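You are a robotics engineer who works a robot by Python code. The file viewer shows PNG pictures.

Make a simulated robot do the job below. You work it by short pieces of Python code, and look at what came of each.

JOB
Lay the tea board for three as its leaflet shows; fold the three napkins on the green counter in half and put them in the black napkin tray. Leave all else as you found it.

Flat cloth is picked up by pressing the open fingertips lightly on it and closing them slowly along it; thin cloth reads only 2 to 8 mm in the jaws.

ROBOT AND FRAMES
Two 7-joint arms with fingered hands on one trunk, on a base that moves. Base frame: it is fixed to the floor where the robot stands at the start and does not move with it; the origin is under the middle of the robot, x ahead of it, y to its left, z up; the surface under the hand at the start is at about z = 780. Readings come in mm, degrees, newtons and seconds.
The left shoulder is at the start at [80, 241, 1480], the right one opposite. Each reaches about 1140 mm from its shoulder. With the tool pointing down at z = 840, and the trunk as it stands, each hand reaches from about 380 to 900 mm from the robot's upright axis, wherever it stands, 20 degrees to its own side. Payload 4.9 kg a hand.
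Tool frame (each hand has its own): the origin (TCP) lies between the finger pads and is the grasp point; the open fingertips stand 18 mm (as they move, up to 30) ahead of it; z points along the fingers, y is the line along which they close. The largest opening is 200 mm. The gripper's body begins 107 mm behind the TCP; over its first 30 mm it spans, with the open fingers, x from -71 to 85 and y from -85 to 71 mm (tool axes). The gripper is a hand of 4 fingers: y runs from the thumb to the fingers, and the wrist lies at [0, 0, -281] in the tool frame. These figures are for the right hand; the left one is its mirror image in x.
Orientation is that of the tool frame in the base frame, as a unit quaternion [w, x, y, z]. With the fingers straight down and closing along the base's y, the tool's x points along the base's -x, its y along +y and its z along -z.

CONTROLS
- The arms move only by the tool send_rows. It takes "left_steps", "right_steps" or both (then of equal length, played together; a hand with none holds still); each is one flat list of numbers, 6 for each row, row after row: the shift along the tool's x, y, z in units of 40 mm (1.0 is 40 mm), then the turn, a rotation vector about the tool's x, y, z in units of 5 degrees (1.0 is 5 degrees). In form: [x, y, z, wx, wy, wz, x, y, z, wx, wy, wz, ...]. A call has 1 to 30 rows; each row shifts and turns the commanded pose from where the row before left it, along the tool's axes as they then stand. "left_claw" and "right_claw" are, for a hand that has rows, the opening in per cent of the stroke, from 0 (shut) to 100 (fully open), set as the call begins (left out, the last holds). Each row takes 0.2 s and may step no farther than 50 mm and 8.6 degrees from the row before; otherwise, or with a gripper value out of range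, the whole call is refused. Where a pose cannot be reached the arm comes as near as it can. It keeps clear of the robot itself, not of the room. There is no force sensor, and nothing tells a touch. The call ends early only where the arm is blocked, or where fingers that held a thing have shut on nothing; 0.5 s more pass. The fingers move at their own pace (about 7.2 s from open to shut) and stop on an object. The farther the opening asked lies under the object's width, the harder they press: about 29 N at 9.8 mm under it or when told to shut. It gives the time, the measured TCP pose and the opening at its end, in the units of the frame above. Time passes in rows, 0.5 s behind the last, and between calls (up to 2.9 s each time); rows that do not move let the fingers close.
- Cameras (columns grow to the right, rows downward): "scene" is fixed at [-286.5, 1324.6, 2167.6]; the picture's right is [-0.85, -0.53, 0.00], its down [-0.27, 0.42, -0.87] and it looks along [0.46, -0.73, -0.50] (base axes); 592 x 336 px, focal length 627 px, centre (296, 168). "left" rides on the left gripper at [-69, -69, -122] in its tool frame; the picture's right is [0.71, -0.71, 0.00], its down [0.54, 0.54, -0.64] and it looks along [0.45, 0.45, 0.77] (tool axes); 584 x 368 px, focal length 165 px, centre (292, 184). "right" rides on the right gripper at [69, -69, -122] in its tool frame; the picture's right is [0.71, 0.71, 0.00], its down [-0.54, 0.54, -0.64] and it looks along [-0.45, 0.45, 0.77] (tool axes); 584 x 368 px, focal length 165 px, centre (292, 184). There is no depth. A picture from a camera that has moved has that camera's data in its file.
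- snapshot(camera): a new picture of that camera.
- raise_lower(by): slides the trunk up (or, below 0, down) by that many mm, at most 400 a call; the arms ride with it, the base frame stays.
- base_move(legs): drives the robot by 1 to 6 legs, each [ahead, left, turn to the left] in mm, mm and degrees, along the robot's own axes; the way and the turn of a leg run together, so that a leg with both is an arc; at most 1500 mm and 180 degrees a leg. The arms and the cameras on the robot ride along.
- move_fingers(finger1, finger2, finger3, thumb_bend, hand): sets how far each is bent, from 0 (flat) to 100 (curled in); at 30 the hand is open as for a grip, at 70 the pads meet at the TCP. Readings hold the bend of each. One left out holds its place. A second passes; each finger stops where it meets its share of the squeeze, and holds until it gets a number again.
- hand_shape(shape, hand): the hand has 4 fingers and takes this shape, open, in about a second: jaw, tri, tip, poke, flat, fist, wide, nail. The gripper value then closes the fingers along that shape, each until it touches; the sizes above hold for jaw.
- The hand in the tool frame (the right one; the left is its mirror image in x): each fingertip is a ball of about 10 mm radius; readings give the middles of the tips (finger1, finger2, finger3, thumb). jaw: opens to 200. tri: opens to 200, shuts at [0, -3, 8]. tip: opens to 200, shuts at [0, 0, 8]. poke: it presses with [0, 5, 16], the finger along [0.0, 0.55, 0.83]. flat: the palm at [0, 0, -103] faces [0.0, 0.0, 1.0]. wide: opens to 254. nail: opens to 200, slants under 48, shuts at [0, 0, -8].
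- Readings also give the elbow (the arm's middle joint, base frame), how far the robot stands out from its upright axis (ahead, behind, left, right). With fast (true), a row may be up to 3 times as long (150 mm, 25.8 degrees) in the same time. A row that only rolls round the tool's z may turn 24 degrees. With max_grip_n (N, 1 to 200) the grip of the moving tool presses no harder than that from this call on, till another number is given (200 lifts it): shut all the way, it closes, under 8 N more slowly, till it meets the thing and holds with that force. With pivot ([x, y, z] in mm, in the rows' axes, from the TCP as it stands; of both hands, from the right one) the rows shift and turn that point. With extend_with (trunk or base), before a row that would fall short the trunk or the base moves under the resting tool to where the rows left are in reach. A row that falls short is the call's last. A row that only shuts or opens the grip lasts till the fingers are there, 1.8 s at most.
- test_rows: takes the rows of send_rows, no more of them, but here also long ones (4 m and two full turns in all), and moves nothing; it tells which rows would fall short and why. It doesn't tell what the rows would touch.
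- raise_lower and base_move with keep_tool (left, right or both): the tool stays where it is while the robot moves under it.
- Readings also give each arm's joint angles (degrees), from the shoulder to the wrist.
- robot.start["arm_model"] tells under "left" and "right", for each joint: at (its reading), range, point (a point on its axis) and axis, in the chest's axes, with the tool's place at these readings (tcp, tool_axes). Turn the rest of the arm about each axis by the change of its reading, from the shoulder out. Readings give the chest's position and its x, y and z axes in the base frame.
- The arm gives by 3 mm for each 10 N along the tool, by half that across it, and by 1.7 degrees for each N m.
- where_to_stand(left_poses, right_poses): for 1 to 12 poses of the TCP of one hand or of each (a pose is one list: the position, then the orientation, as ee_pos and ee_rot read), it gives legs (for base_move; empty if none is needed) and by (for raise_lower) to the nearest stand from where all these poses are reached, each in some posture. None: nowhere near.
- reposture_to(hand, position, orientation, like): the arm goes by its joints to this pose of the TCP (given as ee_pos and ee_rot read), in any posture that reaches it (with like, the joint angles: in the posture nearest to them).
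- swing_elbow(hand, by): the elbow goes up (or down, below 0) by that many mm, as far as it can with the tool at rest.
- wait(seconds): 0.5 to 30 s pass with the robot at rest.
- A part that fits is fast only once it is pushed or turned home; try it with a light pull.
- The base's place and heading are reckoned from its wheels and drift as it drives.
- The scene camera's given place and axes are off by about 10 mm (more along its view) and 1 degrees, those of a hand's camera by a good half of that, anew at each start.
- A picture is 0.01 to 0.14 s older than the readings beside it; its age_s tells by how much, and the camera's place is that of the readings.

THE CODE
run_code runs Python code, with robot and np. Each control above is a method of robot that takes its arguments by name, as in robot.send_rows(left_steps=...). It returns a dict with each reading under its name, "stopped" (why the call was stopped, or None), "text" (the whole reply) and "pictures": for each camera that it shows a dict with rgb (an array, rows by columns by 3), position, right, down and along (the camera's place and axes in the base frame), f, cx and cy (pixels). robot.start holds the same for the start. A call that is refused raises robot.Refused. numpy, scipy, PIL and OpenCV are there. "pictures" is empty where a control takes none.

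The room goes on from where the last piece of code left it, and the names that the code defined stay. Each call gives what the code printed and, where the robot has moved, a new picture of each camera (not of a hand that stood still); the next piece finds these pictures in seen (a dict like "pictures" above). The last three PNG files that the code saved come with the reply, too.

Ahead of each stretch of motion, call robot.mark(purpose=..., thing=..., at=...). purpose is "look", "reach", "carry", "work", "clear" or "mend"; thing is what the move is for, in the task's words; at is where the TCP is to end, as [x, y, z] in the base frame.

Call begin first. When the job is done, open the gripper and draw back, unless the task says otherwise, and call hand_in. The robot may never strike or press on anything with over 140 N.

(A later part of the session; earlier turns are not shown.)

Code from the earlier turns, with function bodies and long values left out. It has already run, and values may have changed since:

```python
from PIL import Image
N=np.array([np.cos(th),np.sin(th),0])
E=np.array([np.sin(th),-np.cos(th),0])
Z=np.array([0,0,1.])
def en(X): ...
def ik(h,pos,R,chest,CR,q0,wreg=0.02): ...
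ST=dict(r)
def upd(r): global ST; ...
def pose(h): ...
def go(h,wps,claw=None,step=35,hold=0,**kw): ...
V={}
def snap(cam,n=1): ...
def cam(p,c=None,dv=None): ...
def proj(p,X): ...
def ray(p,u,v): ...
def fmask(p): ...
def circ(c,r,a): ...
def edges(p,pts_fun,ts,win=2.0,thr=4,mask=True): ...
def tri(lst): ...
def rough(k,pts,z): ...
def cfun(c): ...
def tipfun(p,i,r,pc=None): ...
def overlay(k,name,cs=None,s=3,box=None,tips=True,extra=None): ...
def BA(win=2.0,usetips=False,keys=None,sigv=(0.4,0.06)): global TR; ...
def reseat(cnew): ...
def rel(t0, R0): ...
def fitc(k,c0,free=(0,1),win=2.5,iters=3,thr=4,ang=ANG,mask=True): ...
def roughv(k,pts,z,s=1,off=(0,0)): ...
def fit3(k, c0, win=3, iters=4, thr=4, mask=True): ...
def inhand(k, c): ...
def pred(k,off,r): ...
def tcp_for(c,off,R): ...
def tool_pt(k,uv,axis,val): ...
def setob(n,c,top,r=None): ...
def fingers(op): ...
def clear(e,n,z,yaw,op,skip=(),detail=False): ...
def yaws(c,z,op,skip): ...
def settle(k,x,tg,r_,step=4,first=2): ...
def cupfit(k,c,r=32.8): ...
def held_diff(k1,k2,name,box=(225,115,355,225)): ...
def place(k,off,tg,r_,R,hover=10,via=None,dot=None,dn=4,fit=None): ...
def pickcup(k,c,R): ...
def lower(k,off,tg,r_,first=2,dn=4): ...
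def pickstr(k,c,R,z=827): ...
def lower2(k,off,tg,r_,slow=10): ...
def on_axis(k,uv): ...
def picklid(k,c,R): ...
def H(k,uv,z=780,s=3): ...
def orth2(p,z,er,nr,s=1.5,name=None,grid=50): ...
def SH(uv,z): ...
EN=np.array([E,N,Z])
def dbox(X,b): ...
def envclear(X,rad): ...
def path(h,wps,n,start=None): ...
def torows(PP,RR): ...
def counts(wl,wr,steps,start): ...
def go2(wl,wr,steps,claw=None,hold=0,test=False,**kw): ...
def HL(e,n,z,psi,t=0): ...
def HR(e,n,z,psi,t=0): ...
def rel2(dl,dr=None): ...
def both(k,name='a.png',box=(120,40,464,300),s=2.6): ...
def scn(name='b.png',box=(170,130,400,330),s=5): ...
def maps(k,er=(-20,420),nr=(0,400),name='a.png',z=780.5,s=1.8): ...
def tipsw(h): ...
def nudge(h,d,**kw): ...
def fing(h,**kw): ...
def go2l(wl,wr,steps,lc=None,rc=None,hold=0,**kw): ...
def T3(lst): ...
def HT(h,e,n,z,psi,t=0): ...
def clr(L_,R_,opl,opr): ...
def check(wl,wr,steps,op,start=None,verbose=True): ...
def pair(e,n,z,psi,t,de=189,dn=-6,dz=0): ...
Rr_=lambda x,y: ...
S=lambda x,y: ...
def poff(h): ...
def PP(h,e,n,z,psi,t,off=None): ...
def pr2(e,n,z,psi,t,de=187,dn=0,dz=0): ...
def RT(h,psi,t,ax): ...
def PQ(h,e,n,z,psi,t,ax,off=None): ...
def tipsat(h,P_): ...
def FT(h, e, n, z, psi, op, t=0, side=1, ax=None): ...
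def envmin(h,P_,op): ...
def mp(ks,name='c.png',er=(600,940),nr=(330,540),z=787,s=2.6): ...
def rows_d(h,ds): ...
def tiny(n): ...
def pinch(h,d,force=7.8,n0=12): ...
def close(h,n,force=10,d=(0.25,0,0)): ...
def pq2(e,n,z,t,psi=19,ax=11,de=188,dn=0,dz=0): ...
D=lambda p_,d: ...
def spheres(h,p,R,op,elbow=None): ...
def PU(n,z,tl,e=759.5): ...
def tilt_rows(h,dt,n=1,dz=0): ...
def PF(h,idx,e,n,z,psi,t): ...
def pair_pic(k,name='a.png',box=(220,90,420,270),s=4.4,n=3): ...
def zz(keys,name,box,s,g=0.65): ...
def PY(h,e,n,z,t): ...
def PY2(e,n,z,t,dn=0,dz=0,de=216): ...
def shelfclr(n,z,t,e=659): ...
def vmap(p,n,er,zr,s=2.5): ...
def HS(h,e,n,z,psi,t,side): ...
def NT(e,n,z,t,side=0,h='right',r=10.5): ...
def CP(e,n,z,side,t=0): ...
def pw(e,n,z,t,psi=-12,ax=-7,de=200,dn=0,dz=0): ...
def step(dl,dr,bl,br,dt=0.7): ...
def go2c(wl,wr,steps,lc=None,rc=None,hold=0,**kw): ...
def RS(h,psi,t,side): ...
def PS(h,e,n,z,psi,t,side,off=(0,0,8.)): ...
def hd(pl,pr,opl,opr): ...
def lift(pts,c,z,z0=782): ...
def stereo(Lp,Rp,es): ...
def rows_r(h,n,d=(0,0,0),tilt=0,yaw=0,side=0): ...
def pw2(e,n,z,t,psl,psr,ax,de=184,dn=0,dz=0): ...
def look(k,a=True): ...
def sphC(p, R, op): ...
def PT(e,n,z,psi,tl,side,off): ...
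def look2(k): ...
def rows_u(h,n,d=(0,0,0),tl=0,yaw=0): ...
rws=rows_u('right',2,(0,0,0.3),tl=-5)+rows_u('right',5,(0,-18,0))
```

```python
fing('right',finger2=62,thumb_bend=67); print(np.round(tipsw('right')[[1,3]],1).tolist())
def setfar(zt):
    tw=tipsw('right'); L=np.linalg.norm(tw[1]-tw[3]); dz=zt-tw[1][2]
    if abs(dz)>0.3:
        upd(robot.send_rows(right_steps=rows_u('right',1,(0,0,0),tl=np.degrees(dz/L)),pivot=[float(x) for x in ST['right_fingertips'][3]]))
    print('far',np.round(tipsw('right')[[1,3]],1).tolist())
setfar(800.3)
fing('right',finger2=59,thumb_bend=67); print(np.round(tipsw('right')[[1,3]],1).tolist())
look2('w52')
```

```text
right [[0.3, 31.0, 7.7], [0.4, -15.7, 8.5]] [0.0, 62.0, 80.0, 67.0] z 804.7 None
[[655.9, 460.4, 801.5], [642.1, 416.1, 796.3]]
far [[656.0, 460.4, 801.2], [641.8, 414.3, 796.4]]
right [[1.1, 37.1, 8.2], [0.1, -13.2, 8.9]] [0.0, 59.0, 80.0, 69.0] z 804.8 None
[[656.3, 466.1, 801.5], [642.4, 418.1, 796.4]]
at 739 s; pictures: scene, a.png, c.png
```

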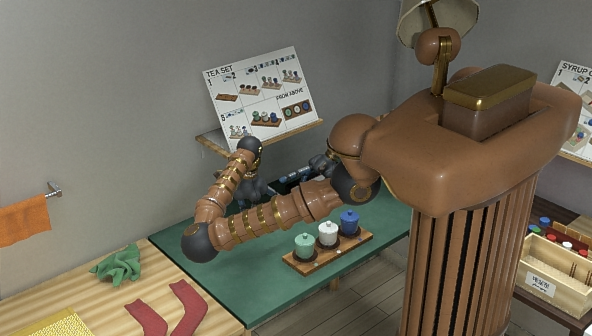

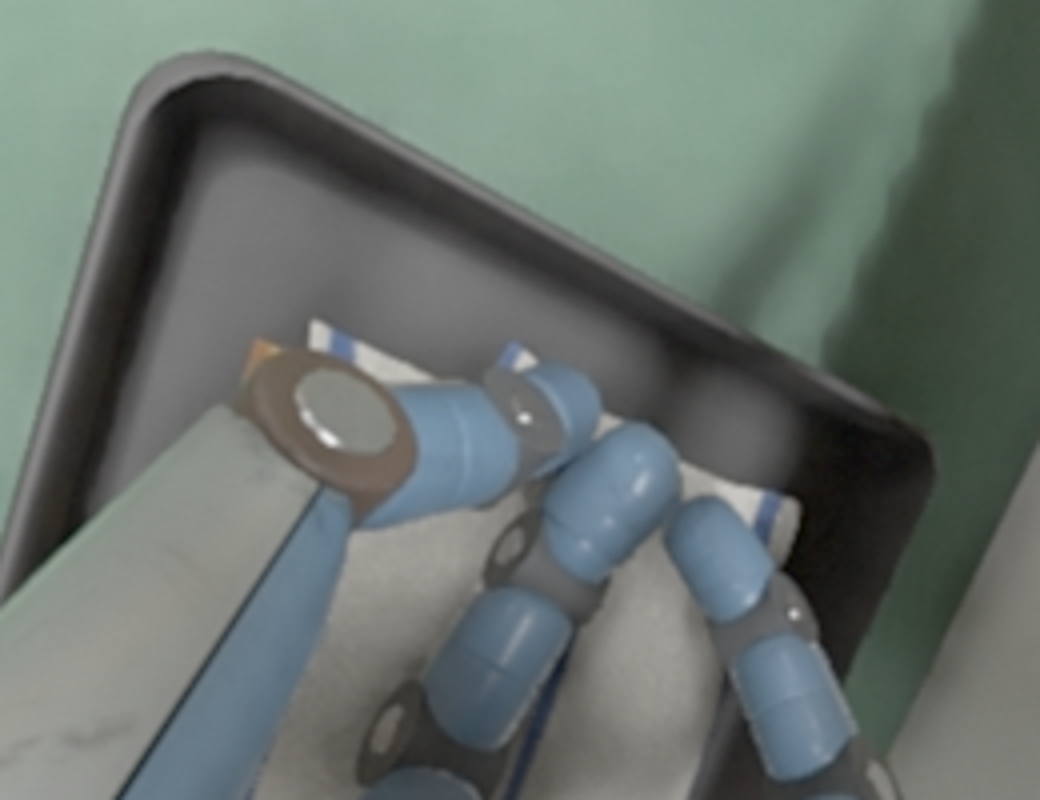

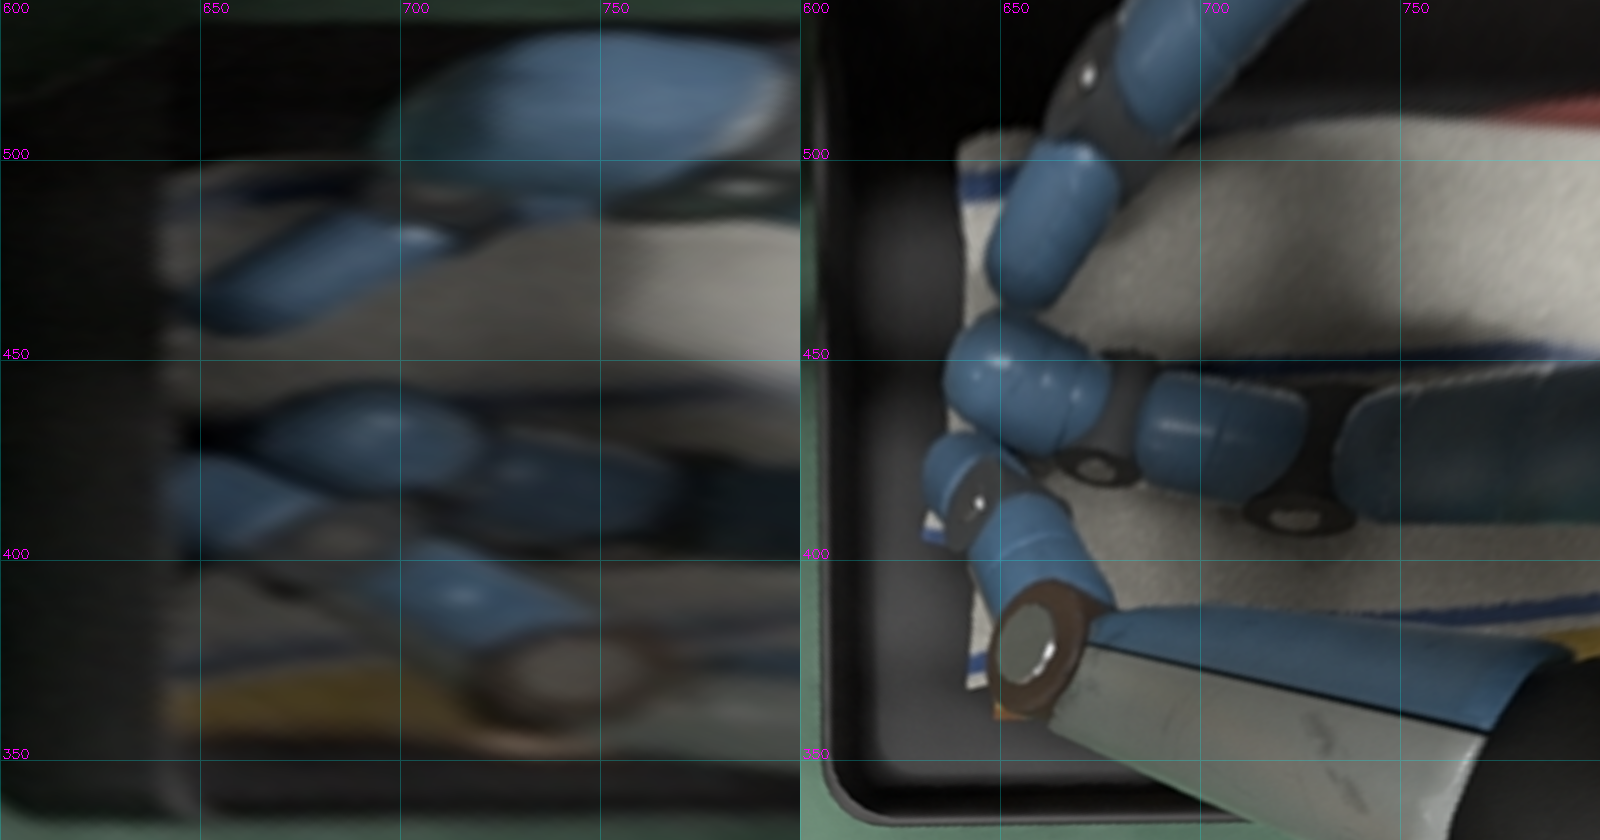

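```python
oN=np.array([0,-43,8.])
for tl in(18,22):
  for side in(26,33):
    for n,z in((488,812),(488,796),(506,796)):
        x=PT(656,n,z,-12,tl,side,oN); X,rad=sphC(*x,66); d=envclear(X,rad)
        q,err,el=ik('right',x[0],x[1],np.array(ST['chest position']),np.array(ST['chest axes']).T,np.array(ST['right_joint angles']))
        d2=envclear(*spheres('right',x[0],x[1],66,el))
        k=len(fingers(0))
        print(tl,side,n,z,{k_:round(float(v)) for k_,v in d.items() if v<25},'arm',round(d2['shelf']),'thumb low',np.round((X[:,2]-rad)[k:2*k][[0,4,8,12]]),np.round(q),round(err,1))
```

```text
18 26 488 812 {'shelf': -8, 'brR': 9, 'trF': 17} arm -10 thumb low [802. 808. 814. 827.] [  44.   80. -115.   74.   98.  -33.   34.] 0.0
18 26 488 796 {'shelf': 3, 'brR': 24, 'trF': 1} arm 1 thumb low [786. 792. 798. 811.] [  43.   79. -115.   73.   98.  -33.   33.] 0.0
18 26 506 796 {'shelf': 3, 'brR': 17, 'trF': 2, 'wall': 10} arm 0 thumb low [786. 792. 798. 811.] [  41.   78. -113.   68.  100.  -34.   29.] 0.0
18 33 488 812 {'brR': 15, 'trF': 16} arm 25 thumb low [802. 807. 813. 824.] [  47.   75. -109.   72.  105.  -35.   20.] 0.0
18 33 488 796 {'trF': 0} arm 35 thumb low [786. 791. 797. 808.] [  47.   73. -109.   70.  105.  -35.   18.] 0.0
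18 33 506 796 {'trF': 2, 'wall': 11} arm 35 thumb low [786. 791. 797. 808.] [  44.   72. -107.   65.  107.  -37.   15.] 0.0
22 26 488 812 {'shelf': -8, 'brR': 14, 'trF': 19} arm -10 thumb low [802. 807. 813. 824.] [  45.   81. -116.   78.   91.  -29.   40.] 0.0
22 26 488 796 {'shelf': 4, 'trF': 3} arm 2 thumb low [786. 791. 797. 808.] [  45.   80. -117.   77.   91.  -28.   39.] 0.0
22 26 506 796 {'shelf': 4, 'brR': 21, 'trF': 2, 'wall': 17} arm 2 thumb low [786. 791. 797. 808.] [  43.   79. -116.   72.   95.  -29.   34.] 0.0
22 33 488 812 {'brR': 19, 'trF': 19} arm 24 thumb low [802. 806. 811. 822.] [  49.   75. -111.   75.  101.  -30.   23.] 0.0
22 33 488 796 {'trF': 3} arm 35 thumb low [786. 790. 795. 806.] [  48.   74. -111.   74.  101.  -30.   21.] 0.0
22 33 506 796 {'trF': 2, 'wall': 17} arm 34 thumb low [786. 790. 795. 806.] [  46.   73. -109.   69.  103.  -32.   18.] 0.0
at 739 s; pictures: none, as the robot has not moved
```

```python
oF=np.array([0,50,8.])
for tl in(-10,-14):
    for n,z in((486,808),(486,796),(501,796)):
        x=PT(657,n,z,-12,tl,33,oF); X,rad=sphC(*x,[18,80]); d=envclear(X,rad)
        q,err,el=ik('right',x[0],x[1],np.array(ST['chest position']),np.array(ST['chest axes']).T,np.array(ST['right_joint angles']))
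        d2=envclear(*spheres('right',x[0],x[1],[18,80],el))
        print(tl,n,z,{k_:round(float(v)) for k_,v in d.items() if v<25},'arm',round(d2['shelf']),round(d2['wall']),np.round(en(x[0]+x[1]@[0,-19,8])),np.round(q),round(err,1))
```

```text
-10 486 808 {'trF': 9, 'trL': 17} arm 31 88 [643. 420. 820.] [  44.   74. -107.   65.  119.  -60.   23.] 0.0
-10 486 796 {'trF': 2, 'trL': 14} arm 38 88 [643. 420. 808.] [  44.   73. -107.   64.  119.  -59.   22.] 0.0
-10 501 796 {'trF': -10, 'trL': 14} arm 37 73 [643. 435. 808.] [  41.   72. -106.   60.  120.  -61.   21.] 0.0
-14 486 808 {'trF': 7, 'trL': 19} arm 34 85 [643. 421. 825.] [  42.   73. -106.   60.  121.  -65.   23.] 0.0
-14 486 796 {'trF': 0, 'trL': 15} arm 40 85 [643. 421. 813.] [  41.   72. -106.   59.  121.  -64.   22.] 0.0
-14 501 796 {'trF': -11, 'trL': 15} arm 39 70 [643. 436. 813.] [  39.   72. -104.   54.  122.  -66.   20.] 0.0
at 739 s; pictures: none, as the robot has not moved
```

```python
oN=np.array([0,-30,8.])
for tl,fo in((22,100),(24,110),(20,120)):
    for n,z in((487,812),(487,795.5),(497,795.5),(506,795.5)):
        x=PT(657,n,z,-12,tl,33,oN); X,rad=sphC(*x,[40,fo]); d=envclear(X,rad)
        q,err,el=ik('right',x[0],x[1],np.array(ST['chest position']),np.array(ST['chest axes']).T,np.array(ST['right_joint angles']))
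        d2=envclear(*spheres('right',x[0],x[1],[40,fo],el)); k=len(fingers(0))
        print(tl,fo,n,z,{k_:round(float(v)) for k_,v in d.items() if v<25},'arm',round(d2['shelf']),'thumb low',np.round((X[:,2]-rad)[k:2*k][[0,4,8,12]]),np.round(en(x[0]+x[1]@[0,fo/2+10,8])),round(err,1))
```

```text
22 100 487 812 {'trF': 16} arm 29 thumb low [802. 806. 810. 820.] [674. 569. 846.] 0.0
22 100 487 795.5 {'trF': 2} arm 40 thumb low [785. 789. 794. 803.] [674. 569. 829.] 0.0
22 100 497 795.5 {'trF': -2} arm 38 thumb low [785. 789. 794. 803.] [674. 579. 829.] 0.0
22 100 506 795.5 {'trF': -3, 'wall': 17} arm 37 thumb low [785. 789. 794. 803.] [674. 588. 829.] 0.0
24 110 487 812 {'trF': 17} arm 32 thumb low [802. 805. 809. 818.] [675. 572. 851.] 0.0
24 110 487 795.5 {'trF': 3} arm 43 thumb low [785. 789. 793. 802.] [675. 572. 834.] 0.0
24 110 497 795.5 {'trF': -1, 'wall': 24} arm 40 thumb low [785. 789. 793. 802.] [675. 582. 834.] 0.0
24 110 506 795.5 {'trF': -2, 'wall': 15} arm 38 thumb low [785. 789. 793. 802.] [675. 591. 834.] 0.0
20 120 487 812 {'trF': 15} arm 27 thumb low [802. 806. 811. 821.] [677. 579. 846.] 0.0
20 120 487 795.5 {'trF': 1} arm 38 thumb low [785. 790. 795. 805.] [677. 579. 830.] 0.0
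20 120 497 795.5 {'trF': -3, 'wall': 17} arm 37 thumb low [785. 790. 795. 805.] [677. 589. 830.] 0.0
20 120 506 795.5 {'trF': -3, 'wall': 8} arm 37 thumb low [785. 790. 795. 805.] [677. 598. 830.] 0.0
at 739 s; pictures: none, as the robot has not moved
```

```python
for psi in(-25,-35,-45):
  for fy,ny in((22,18),(32,18)):
    for tl in(-5,):
      oF=np.array([0,fy,8.]); op=[2*(ny-10),2*(fy-10)]; out=[]
      for n in(486,496,502):
        x=PT(666,n,796,psi,tl,33,oF); X,rad=sphC(*x,op); d=envclear(X,rad)
        q,err,el=ik('right',x[0],x[1],np.array(ST['chest position']),np.array(ST['chest axes']).T,np.array(ST['right_joint angles']))
        d2=envclear(*spheres('right',x[0],x[1],op,el))
        out.append(({k_:round(float(v)) for k_,v in d.items() if v<20},round(d2['shelf'])))
      print(psi,fy,out,np.round(en(x[0]+x[1]@[0,-ny,8])),np.round(q),round(err,1))
```

```text
-25 22 [({'trF': 4}, 39), ({'trF': -5}, 39), ({'trF': -9}, 39)] [649. 466. 799.] [  45.   73. -109.   66.  114.  -47.   34.] 0.0
-25 32 [({'trF': 6, 'trL': 16}, 35), ({'trF': -3, 'trL': 16}, 35), ({'trF': -8, 'trL': 16}, 35)] [645. 457. 800.] [  46.   74. -110.   69.  114.  -46.   36.] 0.0
-35 22 [({'trF': 8, 'trL': 13}, 31), ({'trF': -1, 'trL': 13}, 29), ({'trF': -6, 'trL': 13}, 29)] [643. 469. 799.] [  46.   76. -113.   73.  110.  -38.   50.] 0.0
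-35 32 [({'trF': 9, 'trL': 7}, 30), ({'trF': 0, 'trL': 7}, 26), ({'trF': -5, 'trL': 7}, 25)] [637. 461. 800.] [  47.   77. -114.   75.  109.  -37.   52.] 0.0
-45 22 [({'trF': 12, 'trL': 5}, 30), ({'trF': 3, 'trL': 5}, 25), ({'trF': -2, 'trL': 5}, 22)] [638. 474. 799.] [  46.   80. -119.   78.  104.  -29.   69.] 0.0
-45 32 [({'trF': 14, 'trL': -2}, 31), ({'trF': 4, 'trL': -2}, 25), ({'trF': -1, 'trL': -2}, 22)] [631. 467. 800.] [  46.   80. -120.   80.  102.  -28.   72.] 0.0
at 739 s; pictures: none, as the robot has not moved
```

```python
pv=[float(x) for x in ST['right_fingertips'][1]]
rws=rows_u('right',2,(0,0,-1.0),tl=-7)+rows_u('right',3,(0,-10,0))
r=upd(robot.send_rows(right_steps=rws,pivot=pv)); print(np.round(tipsw('right')[[1,3]],1).tolist())
r=upd(robot.send_rows(right_steps=rows_d('right',[(0,0,5),(0,2,7)])))
r=upd(robot.move_fingers(hand='right',finger2=65,thumb_bend=66))
oF=np.array([0,22.5,8.]); x1=PT(664,482,811,-38,-8,33,oF)
r=go('right',[(x1[0],x1[1],8)]); print(ST['right_fingertips'],np.round(tipsw('right'),1).tolist())
look2('w53')
```

```text
[[658.5, 456.8, 799.9], [642.3, 403.2, 802.2]]
right t 744.1 enz [654.9 462.7 821.1] yaw -133.4 zaxis [-0.505, 0.244, -0.828] open 133.8 q [48.7, 78.9, -115.2, 79.3, 110.5, -35.9, 56.7] stopped None
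[[146.4, 0.0, -12.4], [-0.1, 21.9, 8.3], [9.9, 0.5, -9.8], [-0.4, -18.8, 7.7]] [[571.8, 544.1, 910.8], [664.1, 481.7, 811.1], [654.1, 466.4, 834.5], [639.8, 449.7, 817.2]]
at 744 s; pictures: scene, right, a.png, c.png
```

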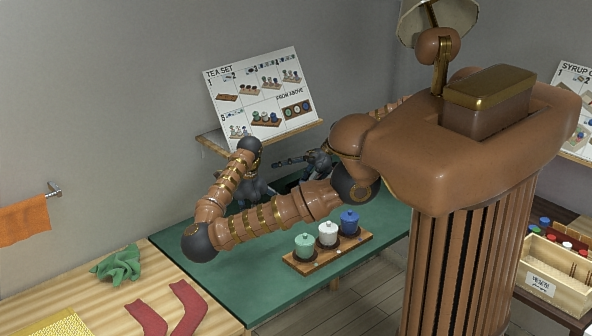

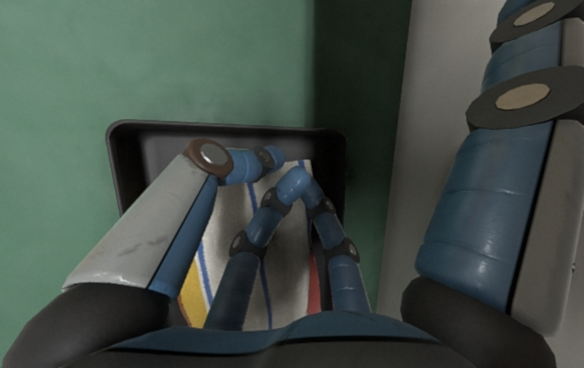

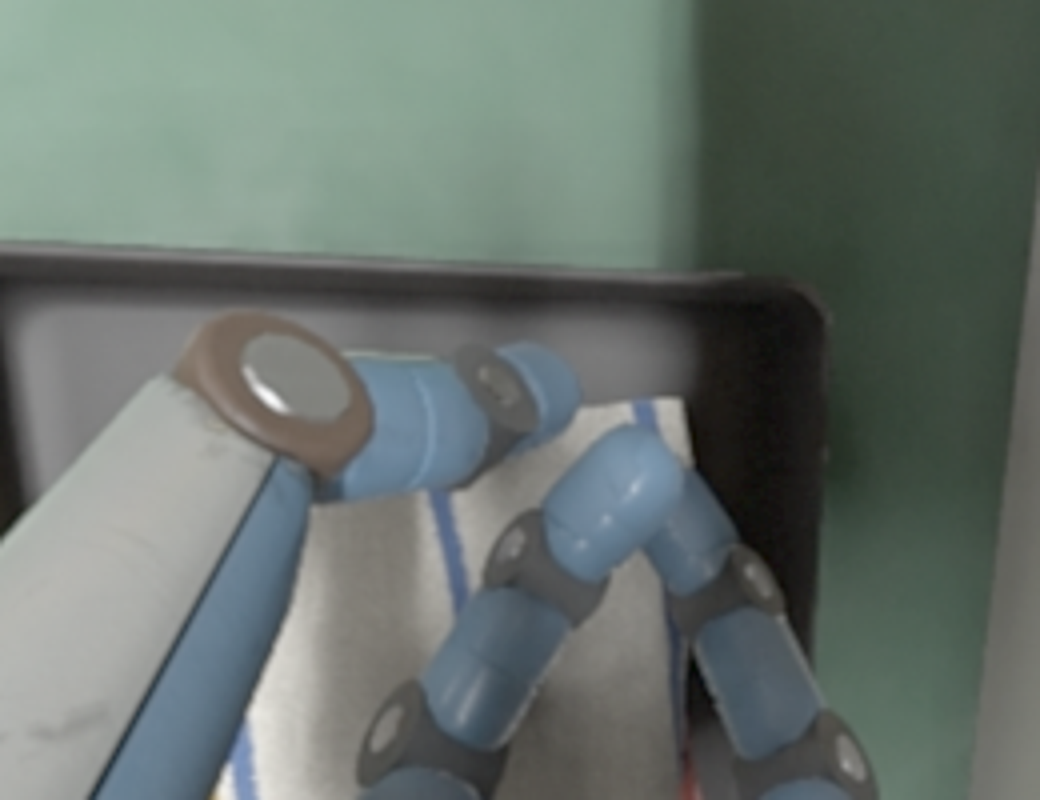

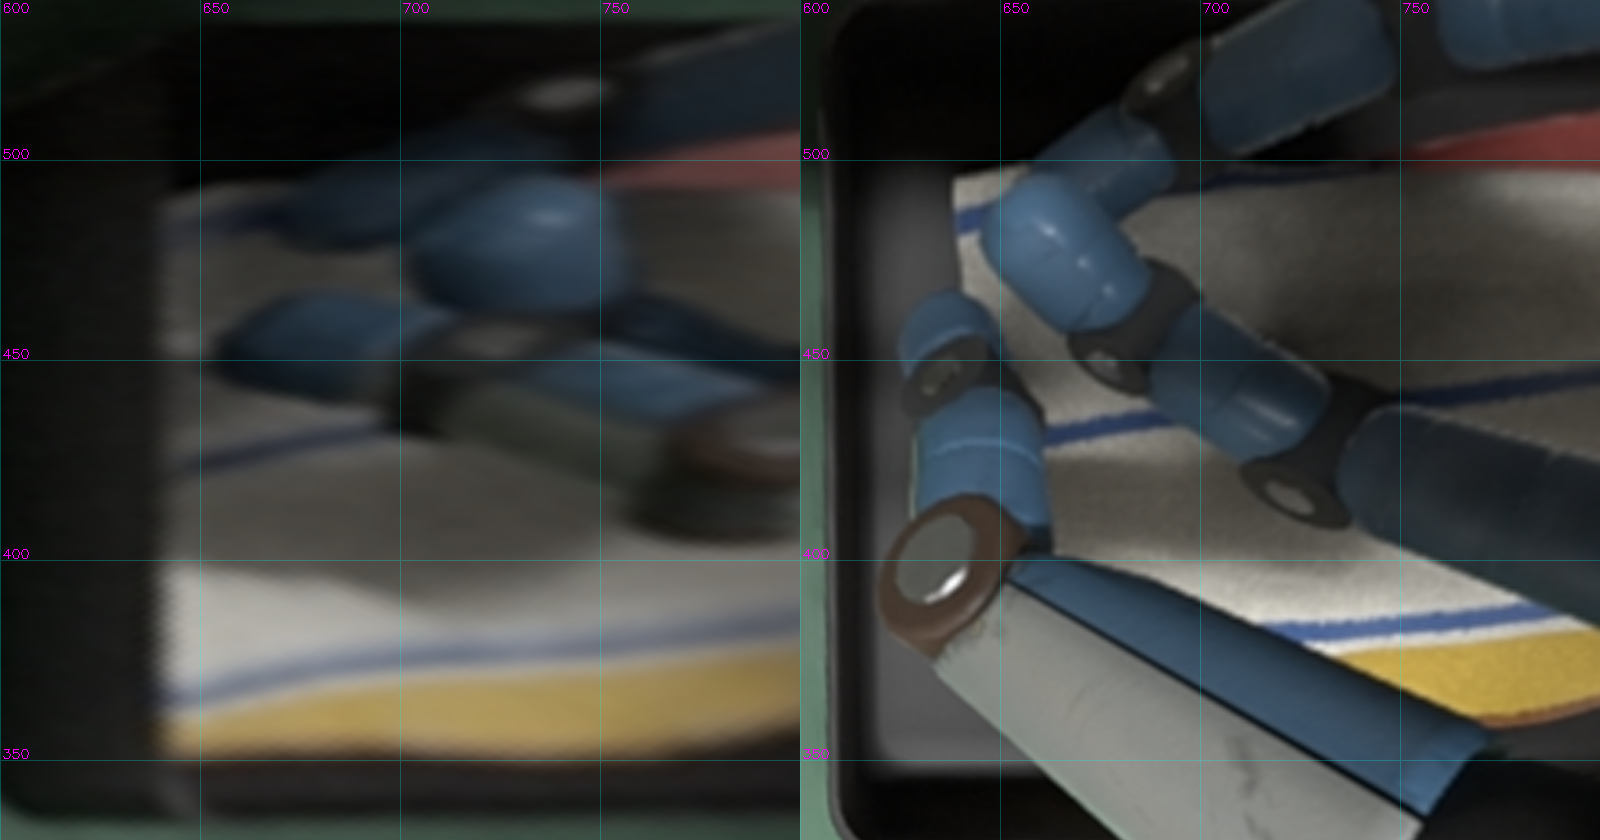

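```python
r=upd(robot.send_rows(right_steps=rows_d('right',[(0,0,-7),(0,0,-5.5),(0,0,-3.3)]))); print(np.round(tipsw('right')[[1,3]],1).tolist())
r=upd(robot.send_rows(right_steps=rows_d('right',[(0.3,2.5,0)]*6))); print(np.round(tipsw('right')[[1,3]],1).tolist(),r['stopped'])
look2('w54')
```

```text
[[663.0, 482.9, 796.5], [640.0, 449.7, 802.1]]
[[666.3, 496.8, 795.7], [641.4, 464.9, 801.4]] None
at 747 s; pictures: scene, right, a.png, c.png
```

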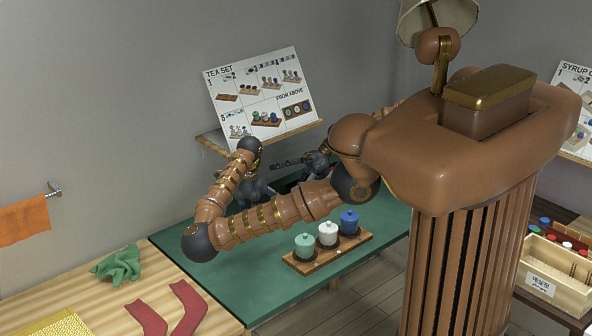

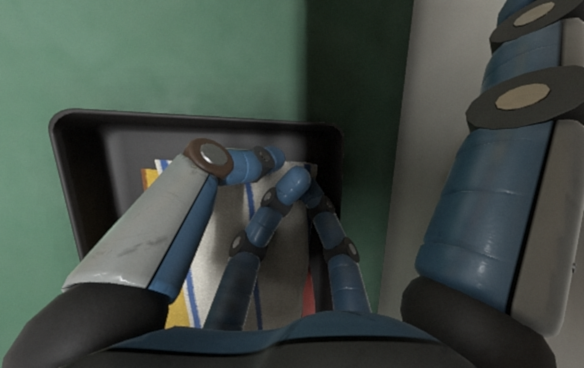

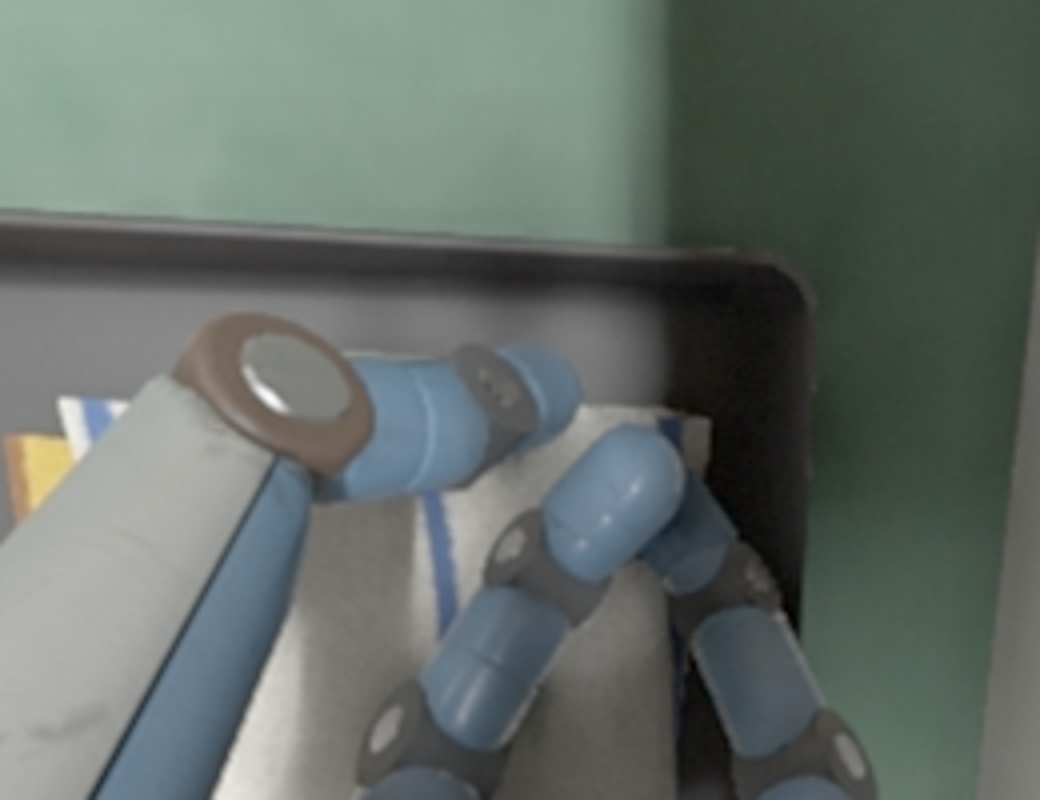

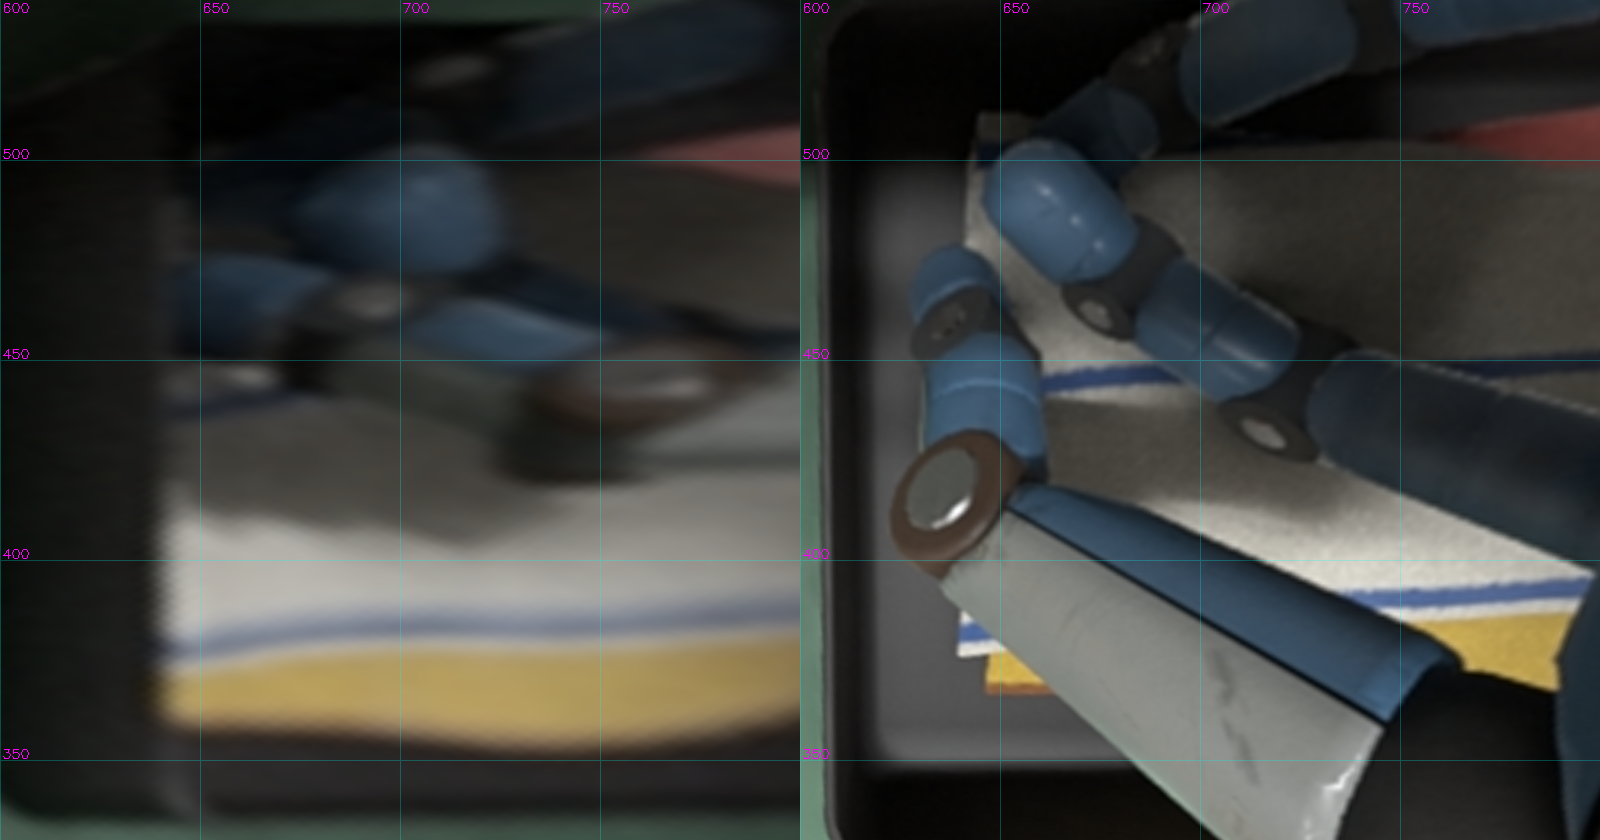

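```python
pv=[float(x) for x in ST['right_fingertips'][1]]
rws=rows_u('right',2,(0,-7,0),tl=-2)+rows_u('right',3,(0,0,0),yaw=18)
r=upd(robot.send_rows(right_steps=rws,pivot=pv)); print(np.round(tipsw('right')[[1,3]],1).tolist(),r['stopped'])
look2('w55')
Image.fromarray(orth2(cam(V['w55R']),787,(610,700),(350,520),8)).save('b.png')
```

```text
[[665.7, 489.2, 796.9], [652.1, 451.0, 803.5]] None
at 748 s; pictures: scene, right, a.png, c.png, b.png
```

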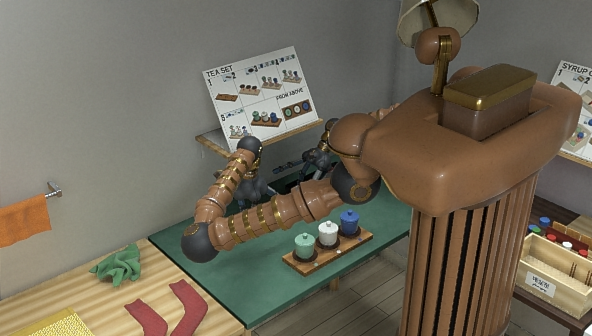

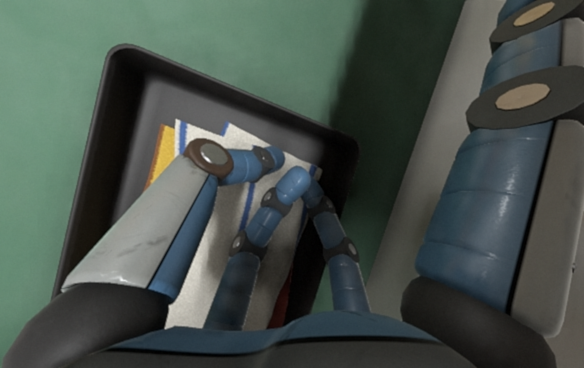

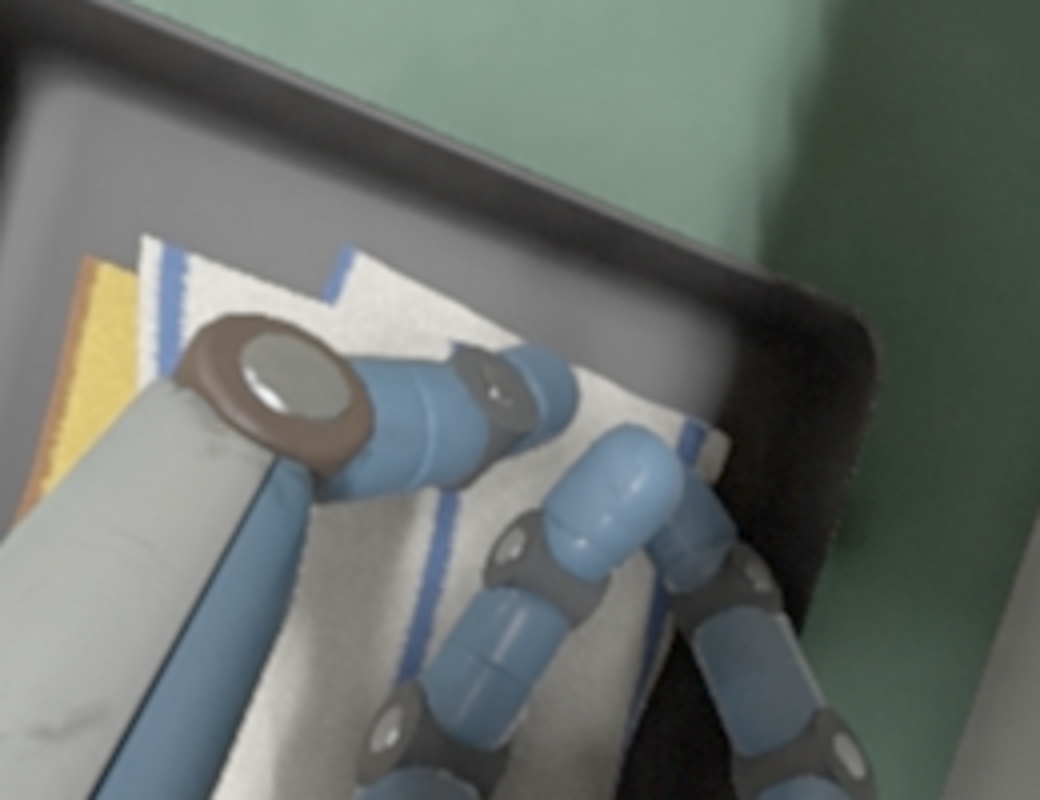

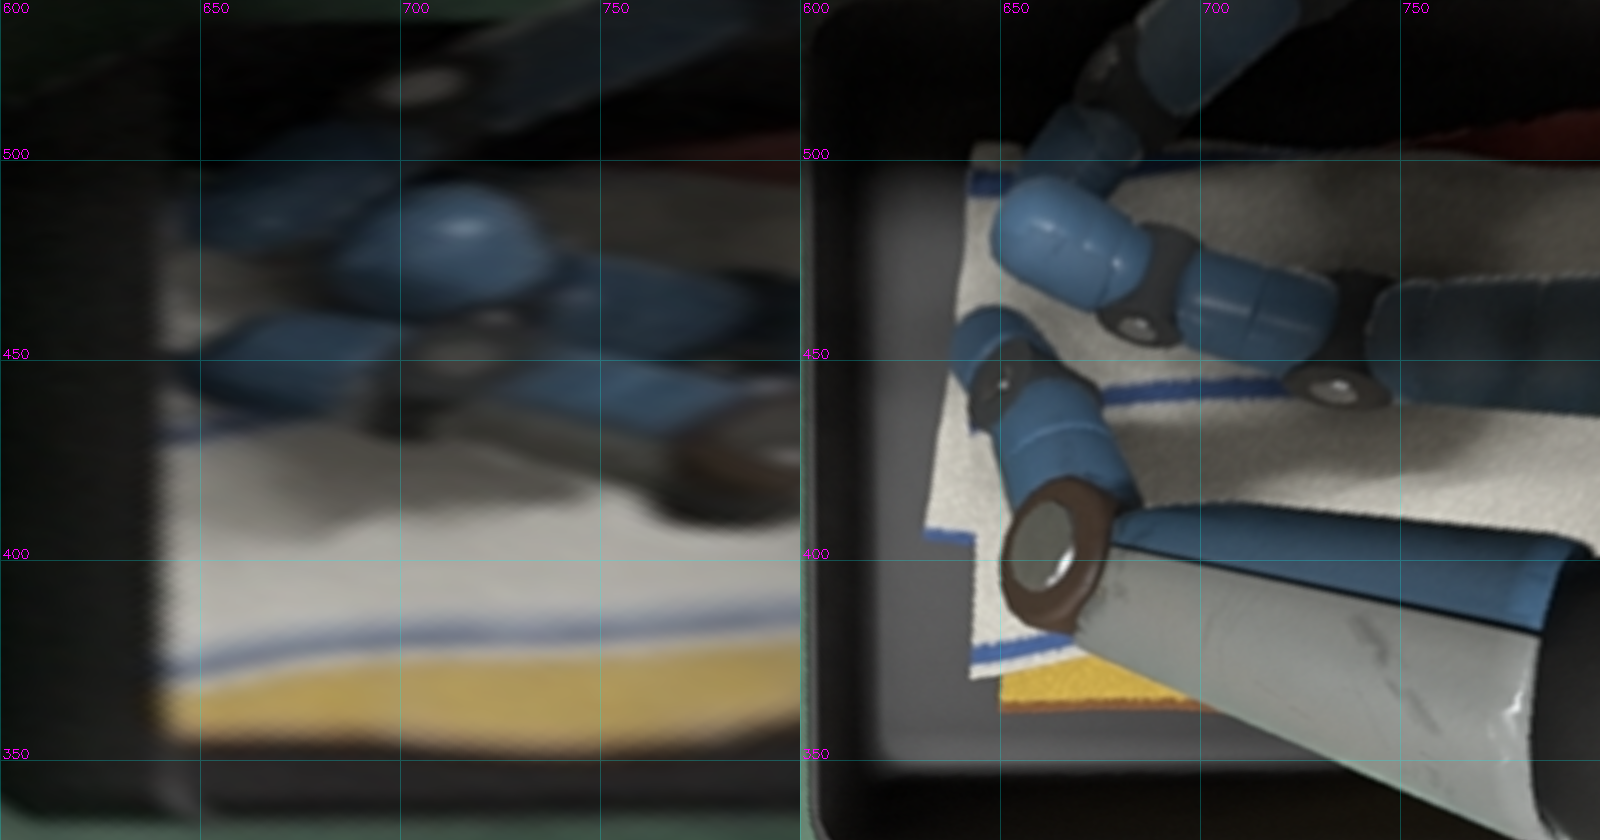

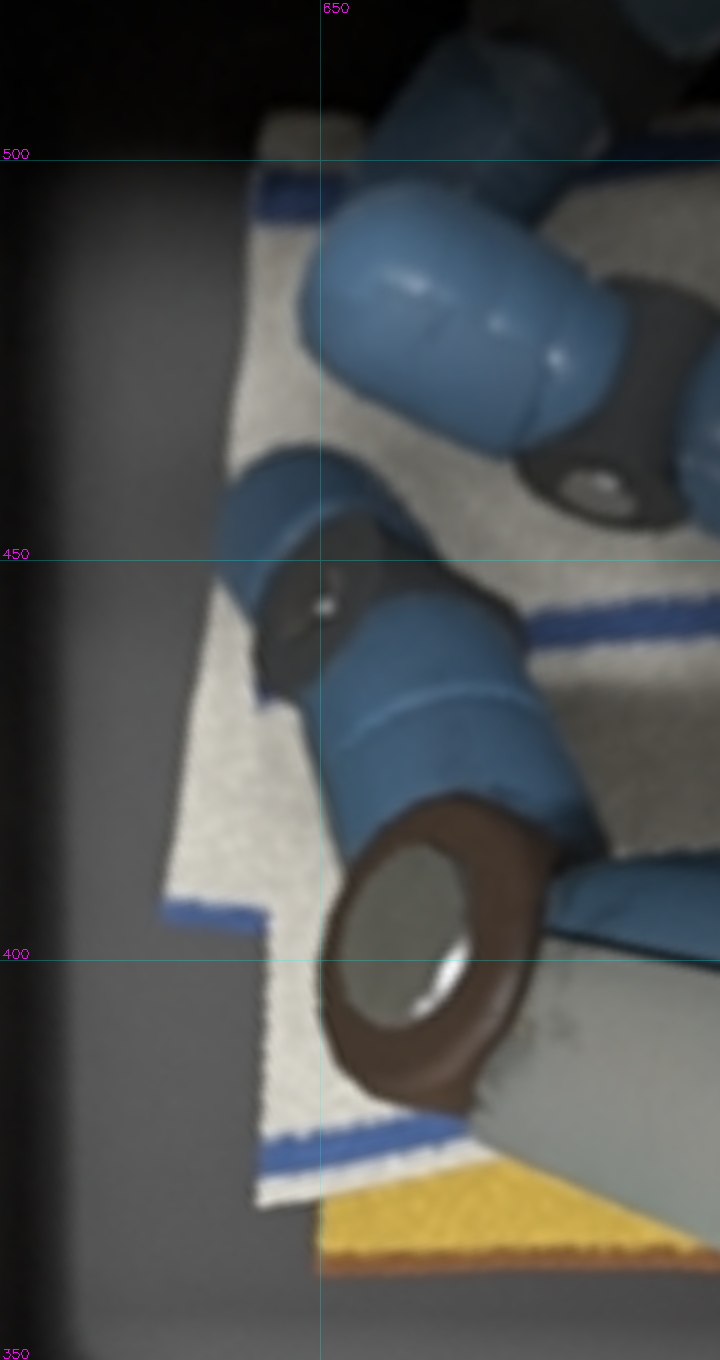

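```python
r=upd(robot.send_rows(right_steps=rows_d('right',[(0,0,6),(0,-2,7)])))
r=upd(robot.move_fingers(hand='right',finger2=63,thumb_bend=66))
oN=np.array(ST['right_fingertips'][3]); print(ST['right_fingertips'])
x1=PT(640,419,808,-27,6.5,33,oN); x2=PT(640,419,793.6,-27,6.5,33,oN)
print(np.round(tipsat('right',x2),1).tolist(),{k:round(float(v)) for k,v in envclear(*sphC(*x2,[18,36])).items() if v<30})
robot.mark(purpose='mend',thing='white napkin',at=[float(v) for v in x2[0]])
r=go('right',[(x1[0],x1[1],9),(x2[0],x2[1],4)])
print(np.round(tipsw('right')[[1,3]],1).tolist())
fing('right',finger2=60,thumb_bend=66); print(np.round(tipsw('right')[[1,3]],1).tolist())
look2('w56')
```

```text
[[146.4, 0.0, -12.4], [0.4, 27.2, 8.2], [9.9, 0.5, -9.8], [-0.4, -18.8, 7.7]]
[[543.6, 476.8, 891.9], [659.9, 460.1, 798.8], [648.5, 433.6, 815.9], [640.0, 419.0, 793.6]] {'trN': 17, 'trL': 9}
right t 752.2 enz [651.2 433.4 805. ] yaw -112.4 zaxis [-0.442, 0.329, -0.835] open 133.8 q [50.0, 82.4, -122.4, 89.0, 93.6, -25.1, 59.2] stopped None
[[659.4, 460.4, 801.5], [639.8, 419.1, 796.2]]
right [[-0.3, 36.1, 8.3], [-0.2, -20.6, 8.1]] [0.0, 60.0, 80.0, 66.0] z 805.6 None
[[664.5, 468.5, 802.6], [639.2, 418.1, 796.4]]
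at 753 s; pictures: scene, right, a.png, c.png
```

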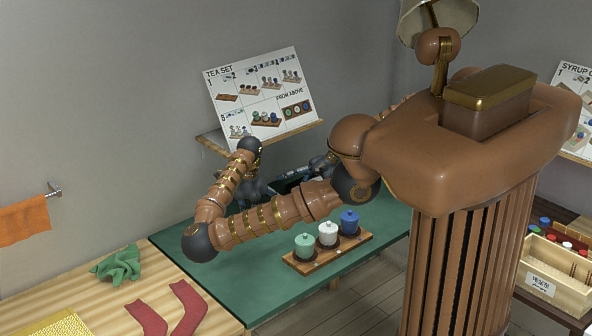

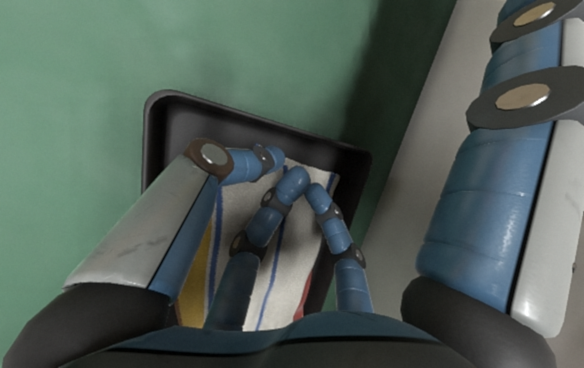

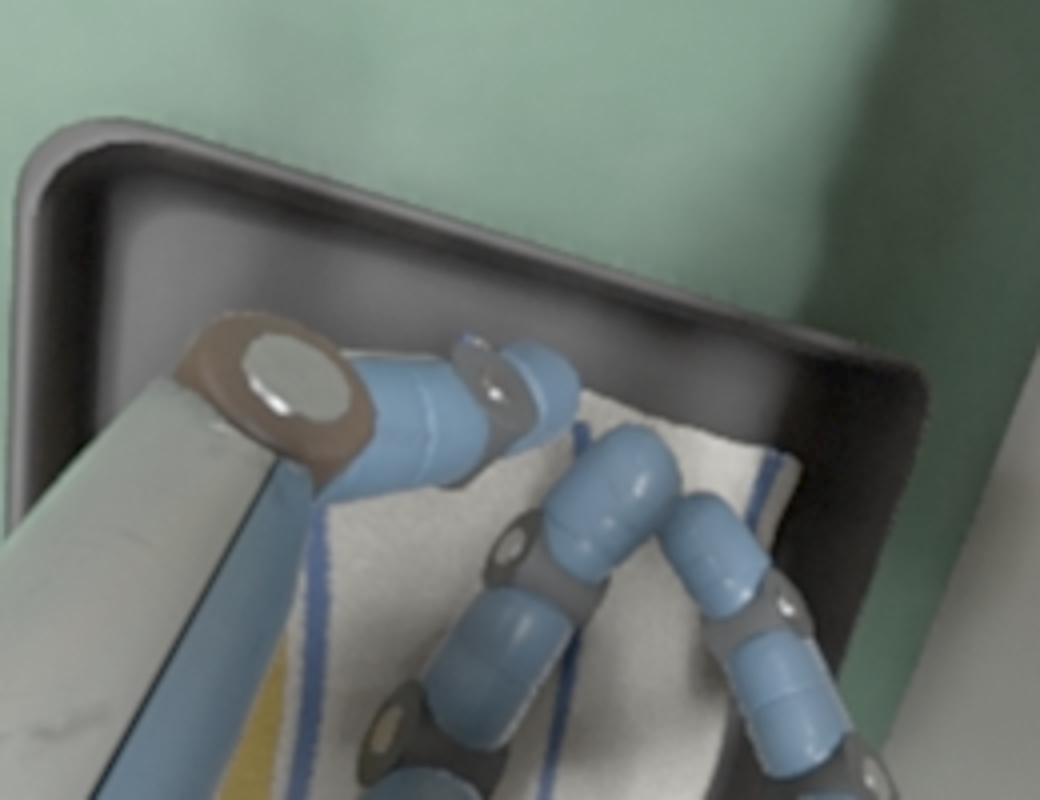

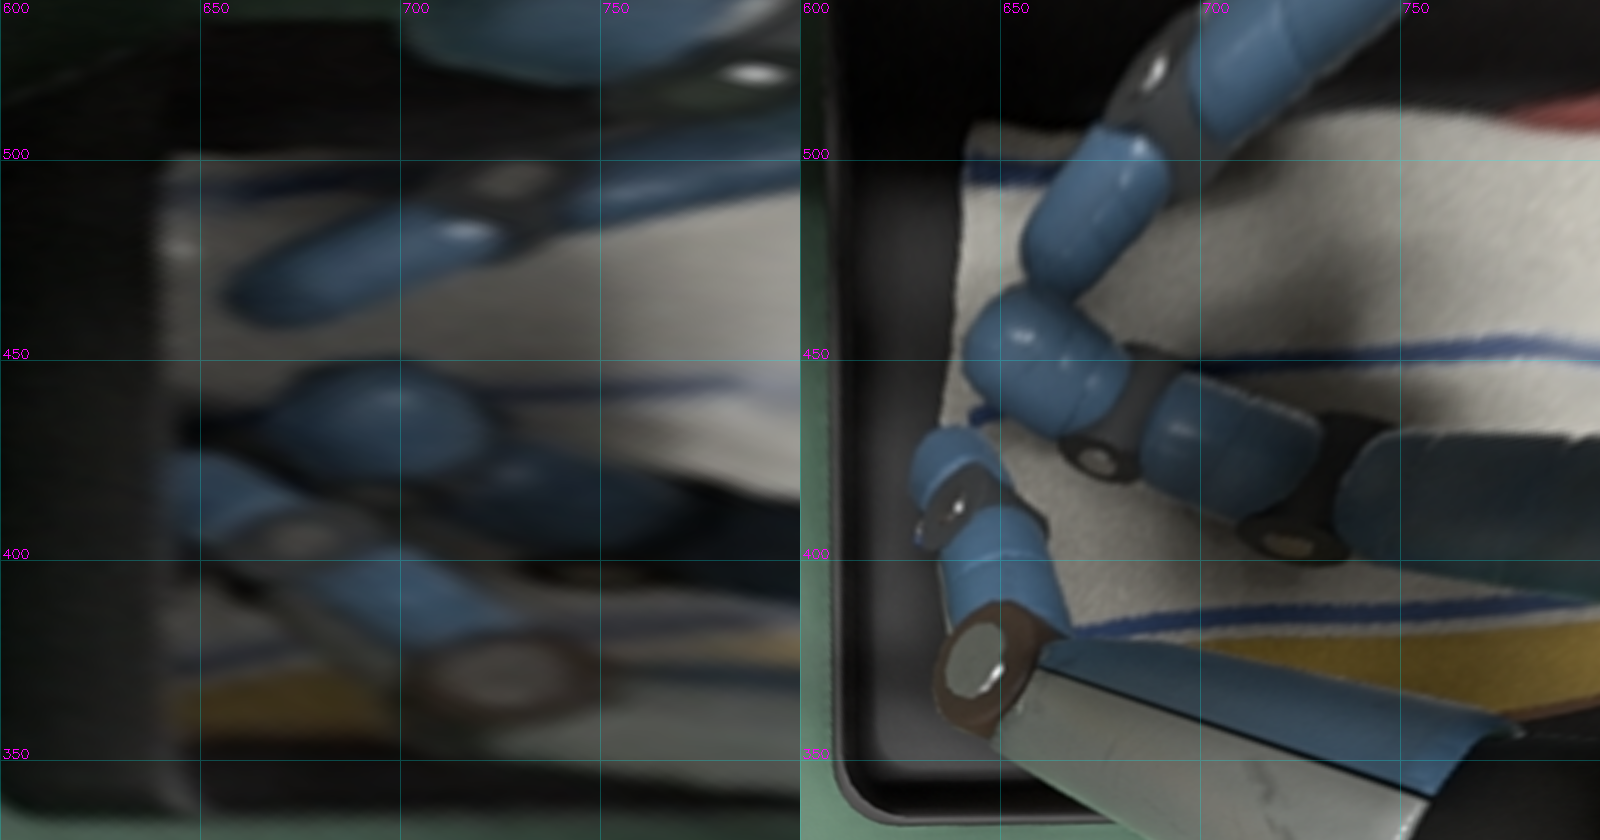

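```python
fing('right',finger2=63,thumb_bend=66); print(np.round(tipsw('right')[[1,3]],1).tolist())
r=upd(robot.send_rows(right_steps=rows_u('right',2,(0,0,0),tl=-3.0),pivot=[float(x) for x in ST['right_fingertips'][3]])); print(np.round(tipsw('right')[[1,3]],1).tolist())
fing('right',finger2=60,thumb_bend=66); print(np.round(tipsw('right')[[1,3]],1).tolist())
look2('w57')
```

```text
right [[0.2, 27.6, 7.9], [-0.1, -21.0, 5.9]] [0.0, 63.0, 80.0, 64.0] z 804.3 None
[[660.3, 461.7, 800.9], [639.7, 417.8, 797.0]]
[[661.0, 461.3, 799.7], [637.8, 416.4, 796.3]]
right [[1.6, 33.4, 8.2], [0.6, -23.5, 6.8]] [0.0, 61.0, 80.0, 64.0] z 804.1 None
[[662.1, 466.7, 800.1], [638.0, 415.2, 797.3]]
at 758 s; pictures: scene, right, a.png, c.png
```

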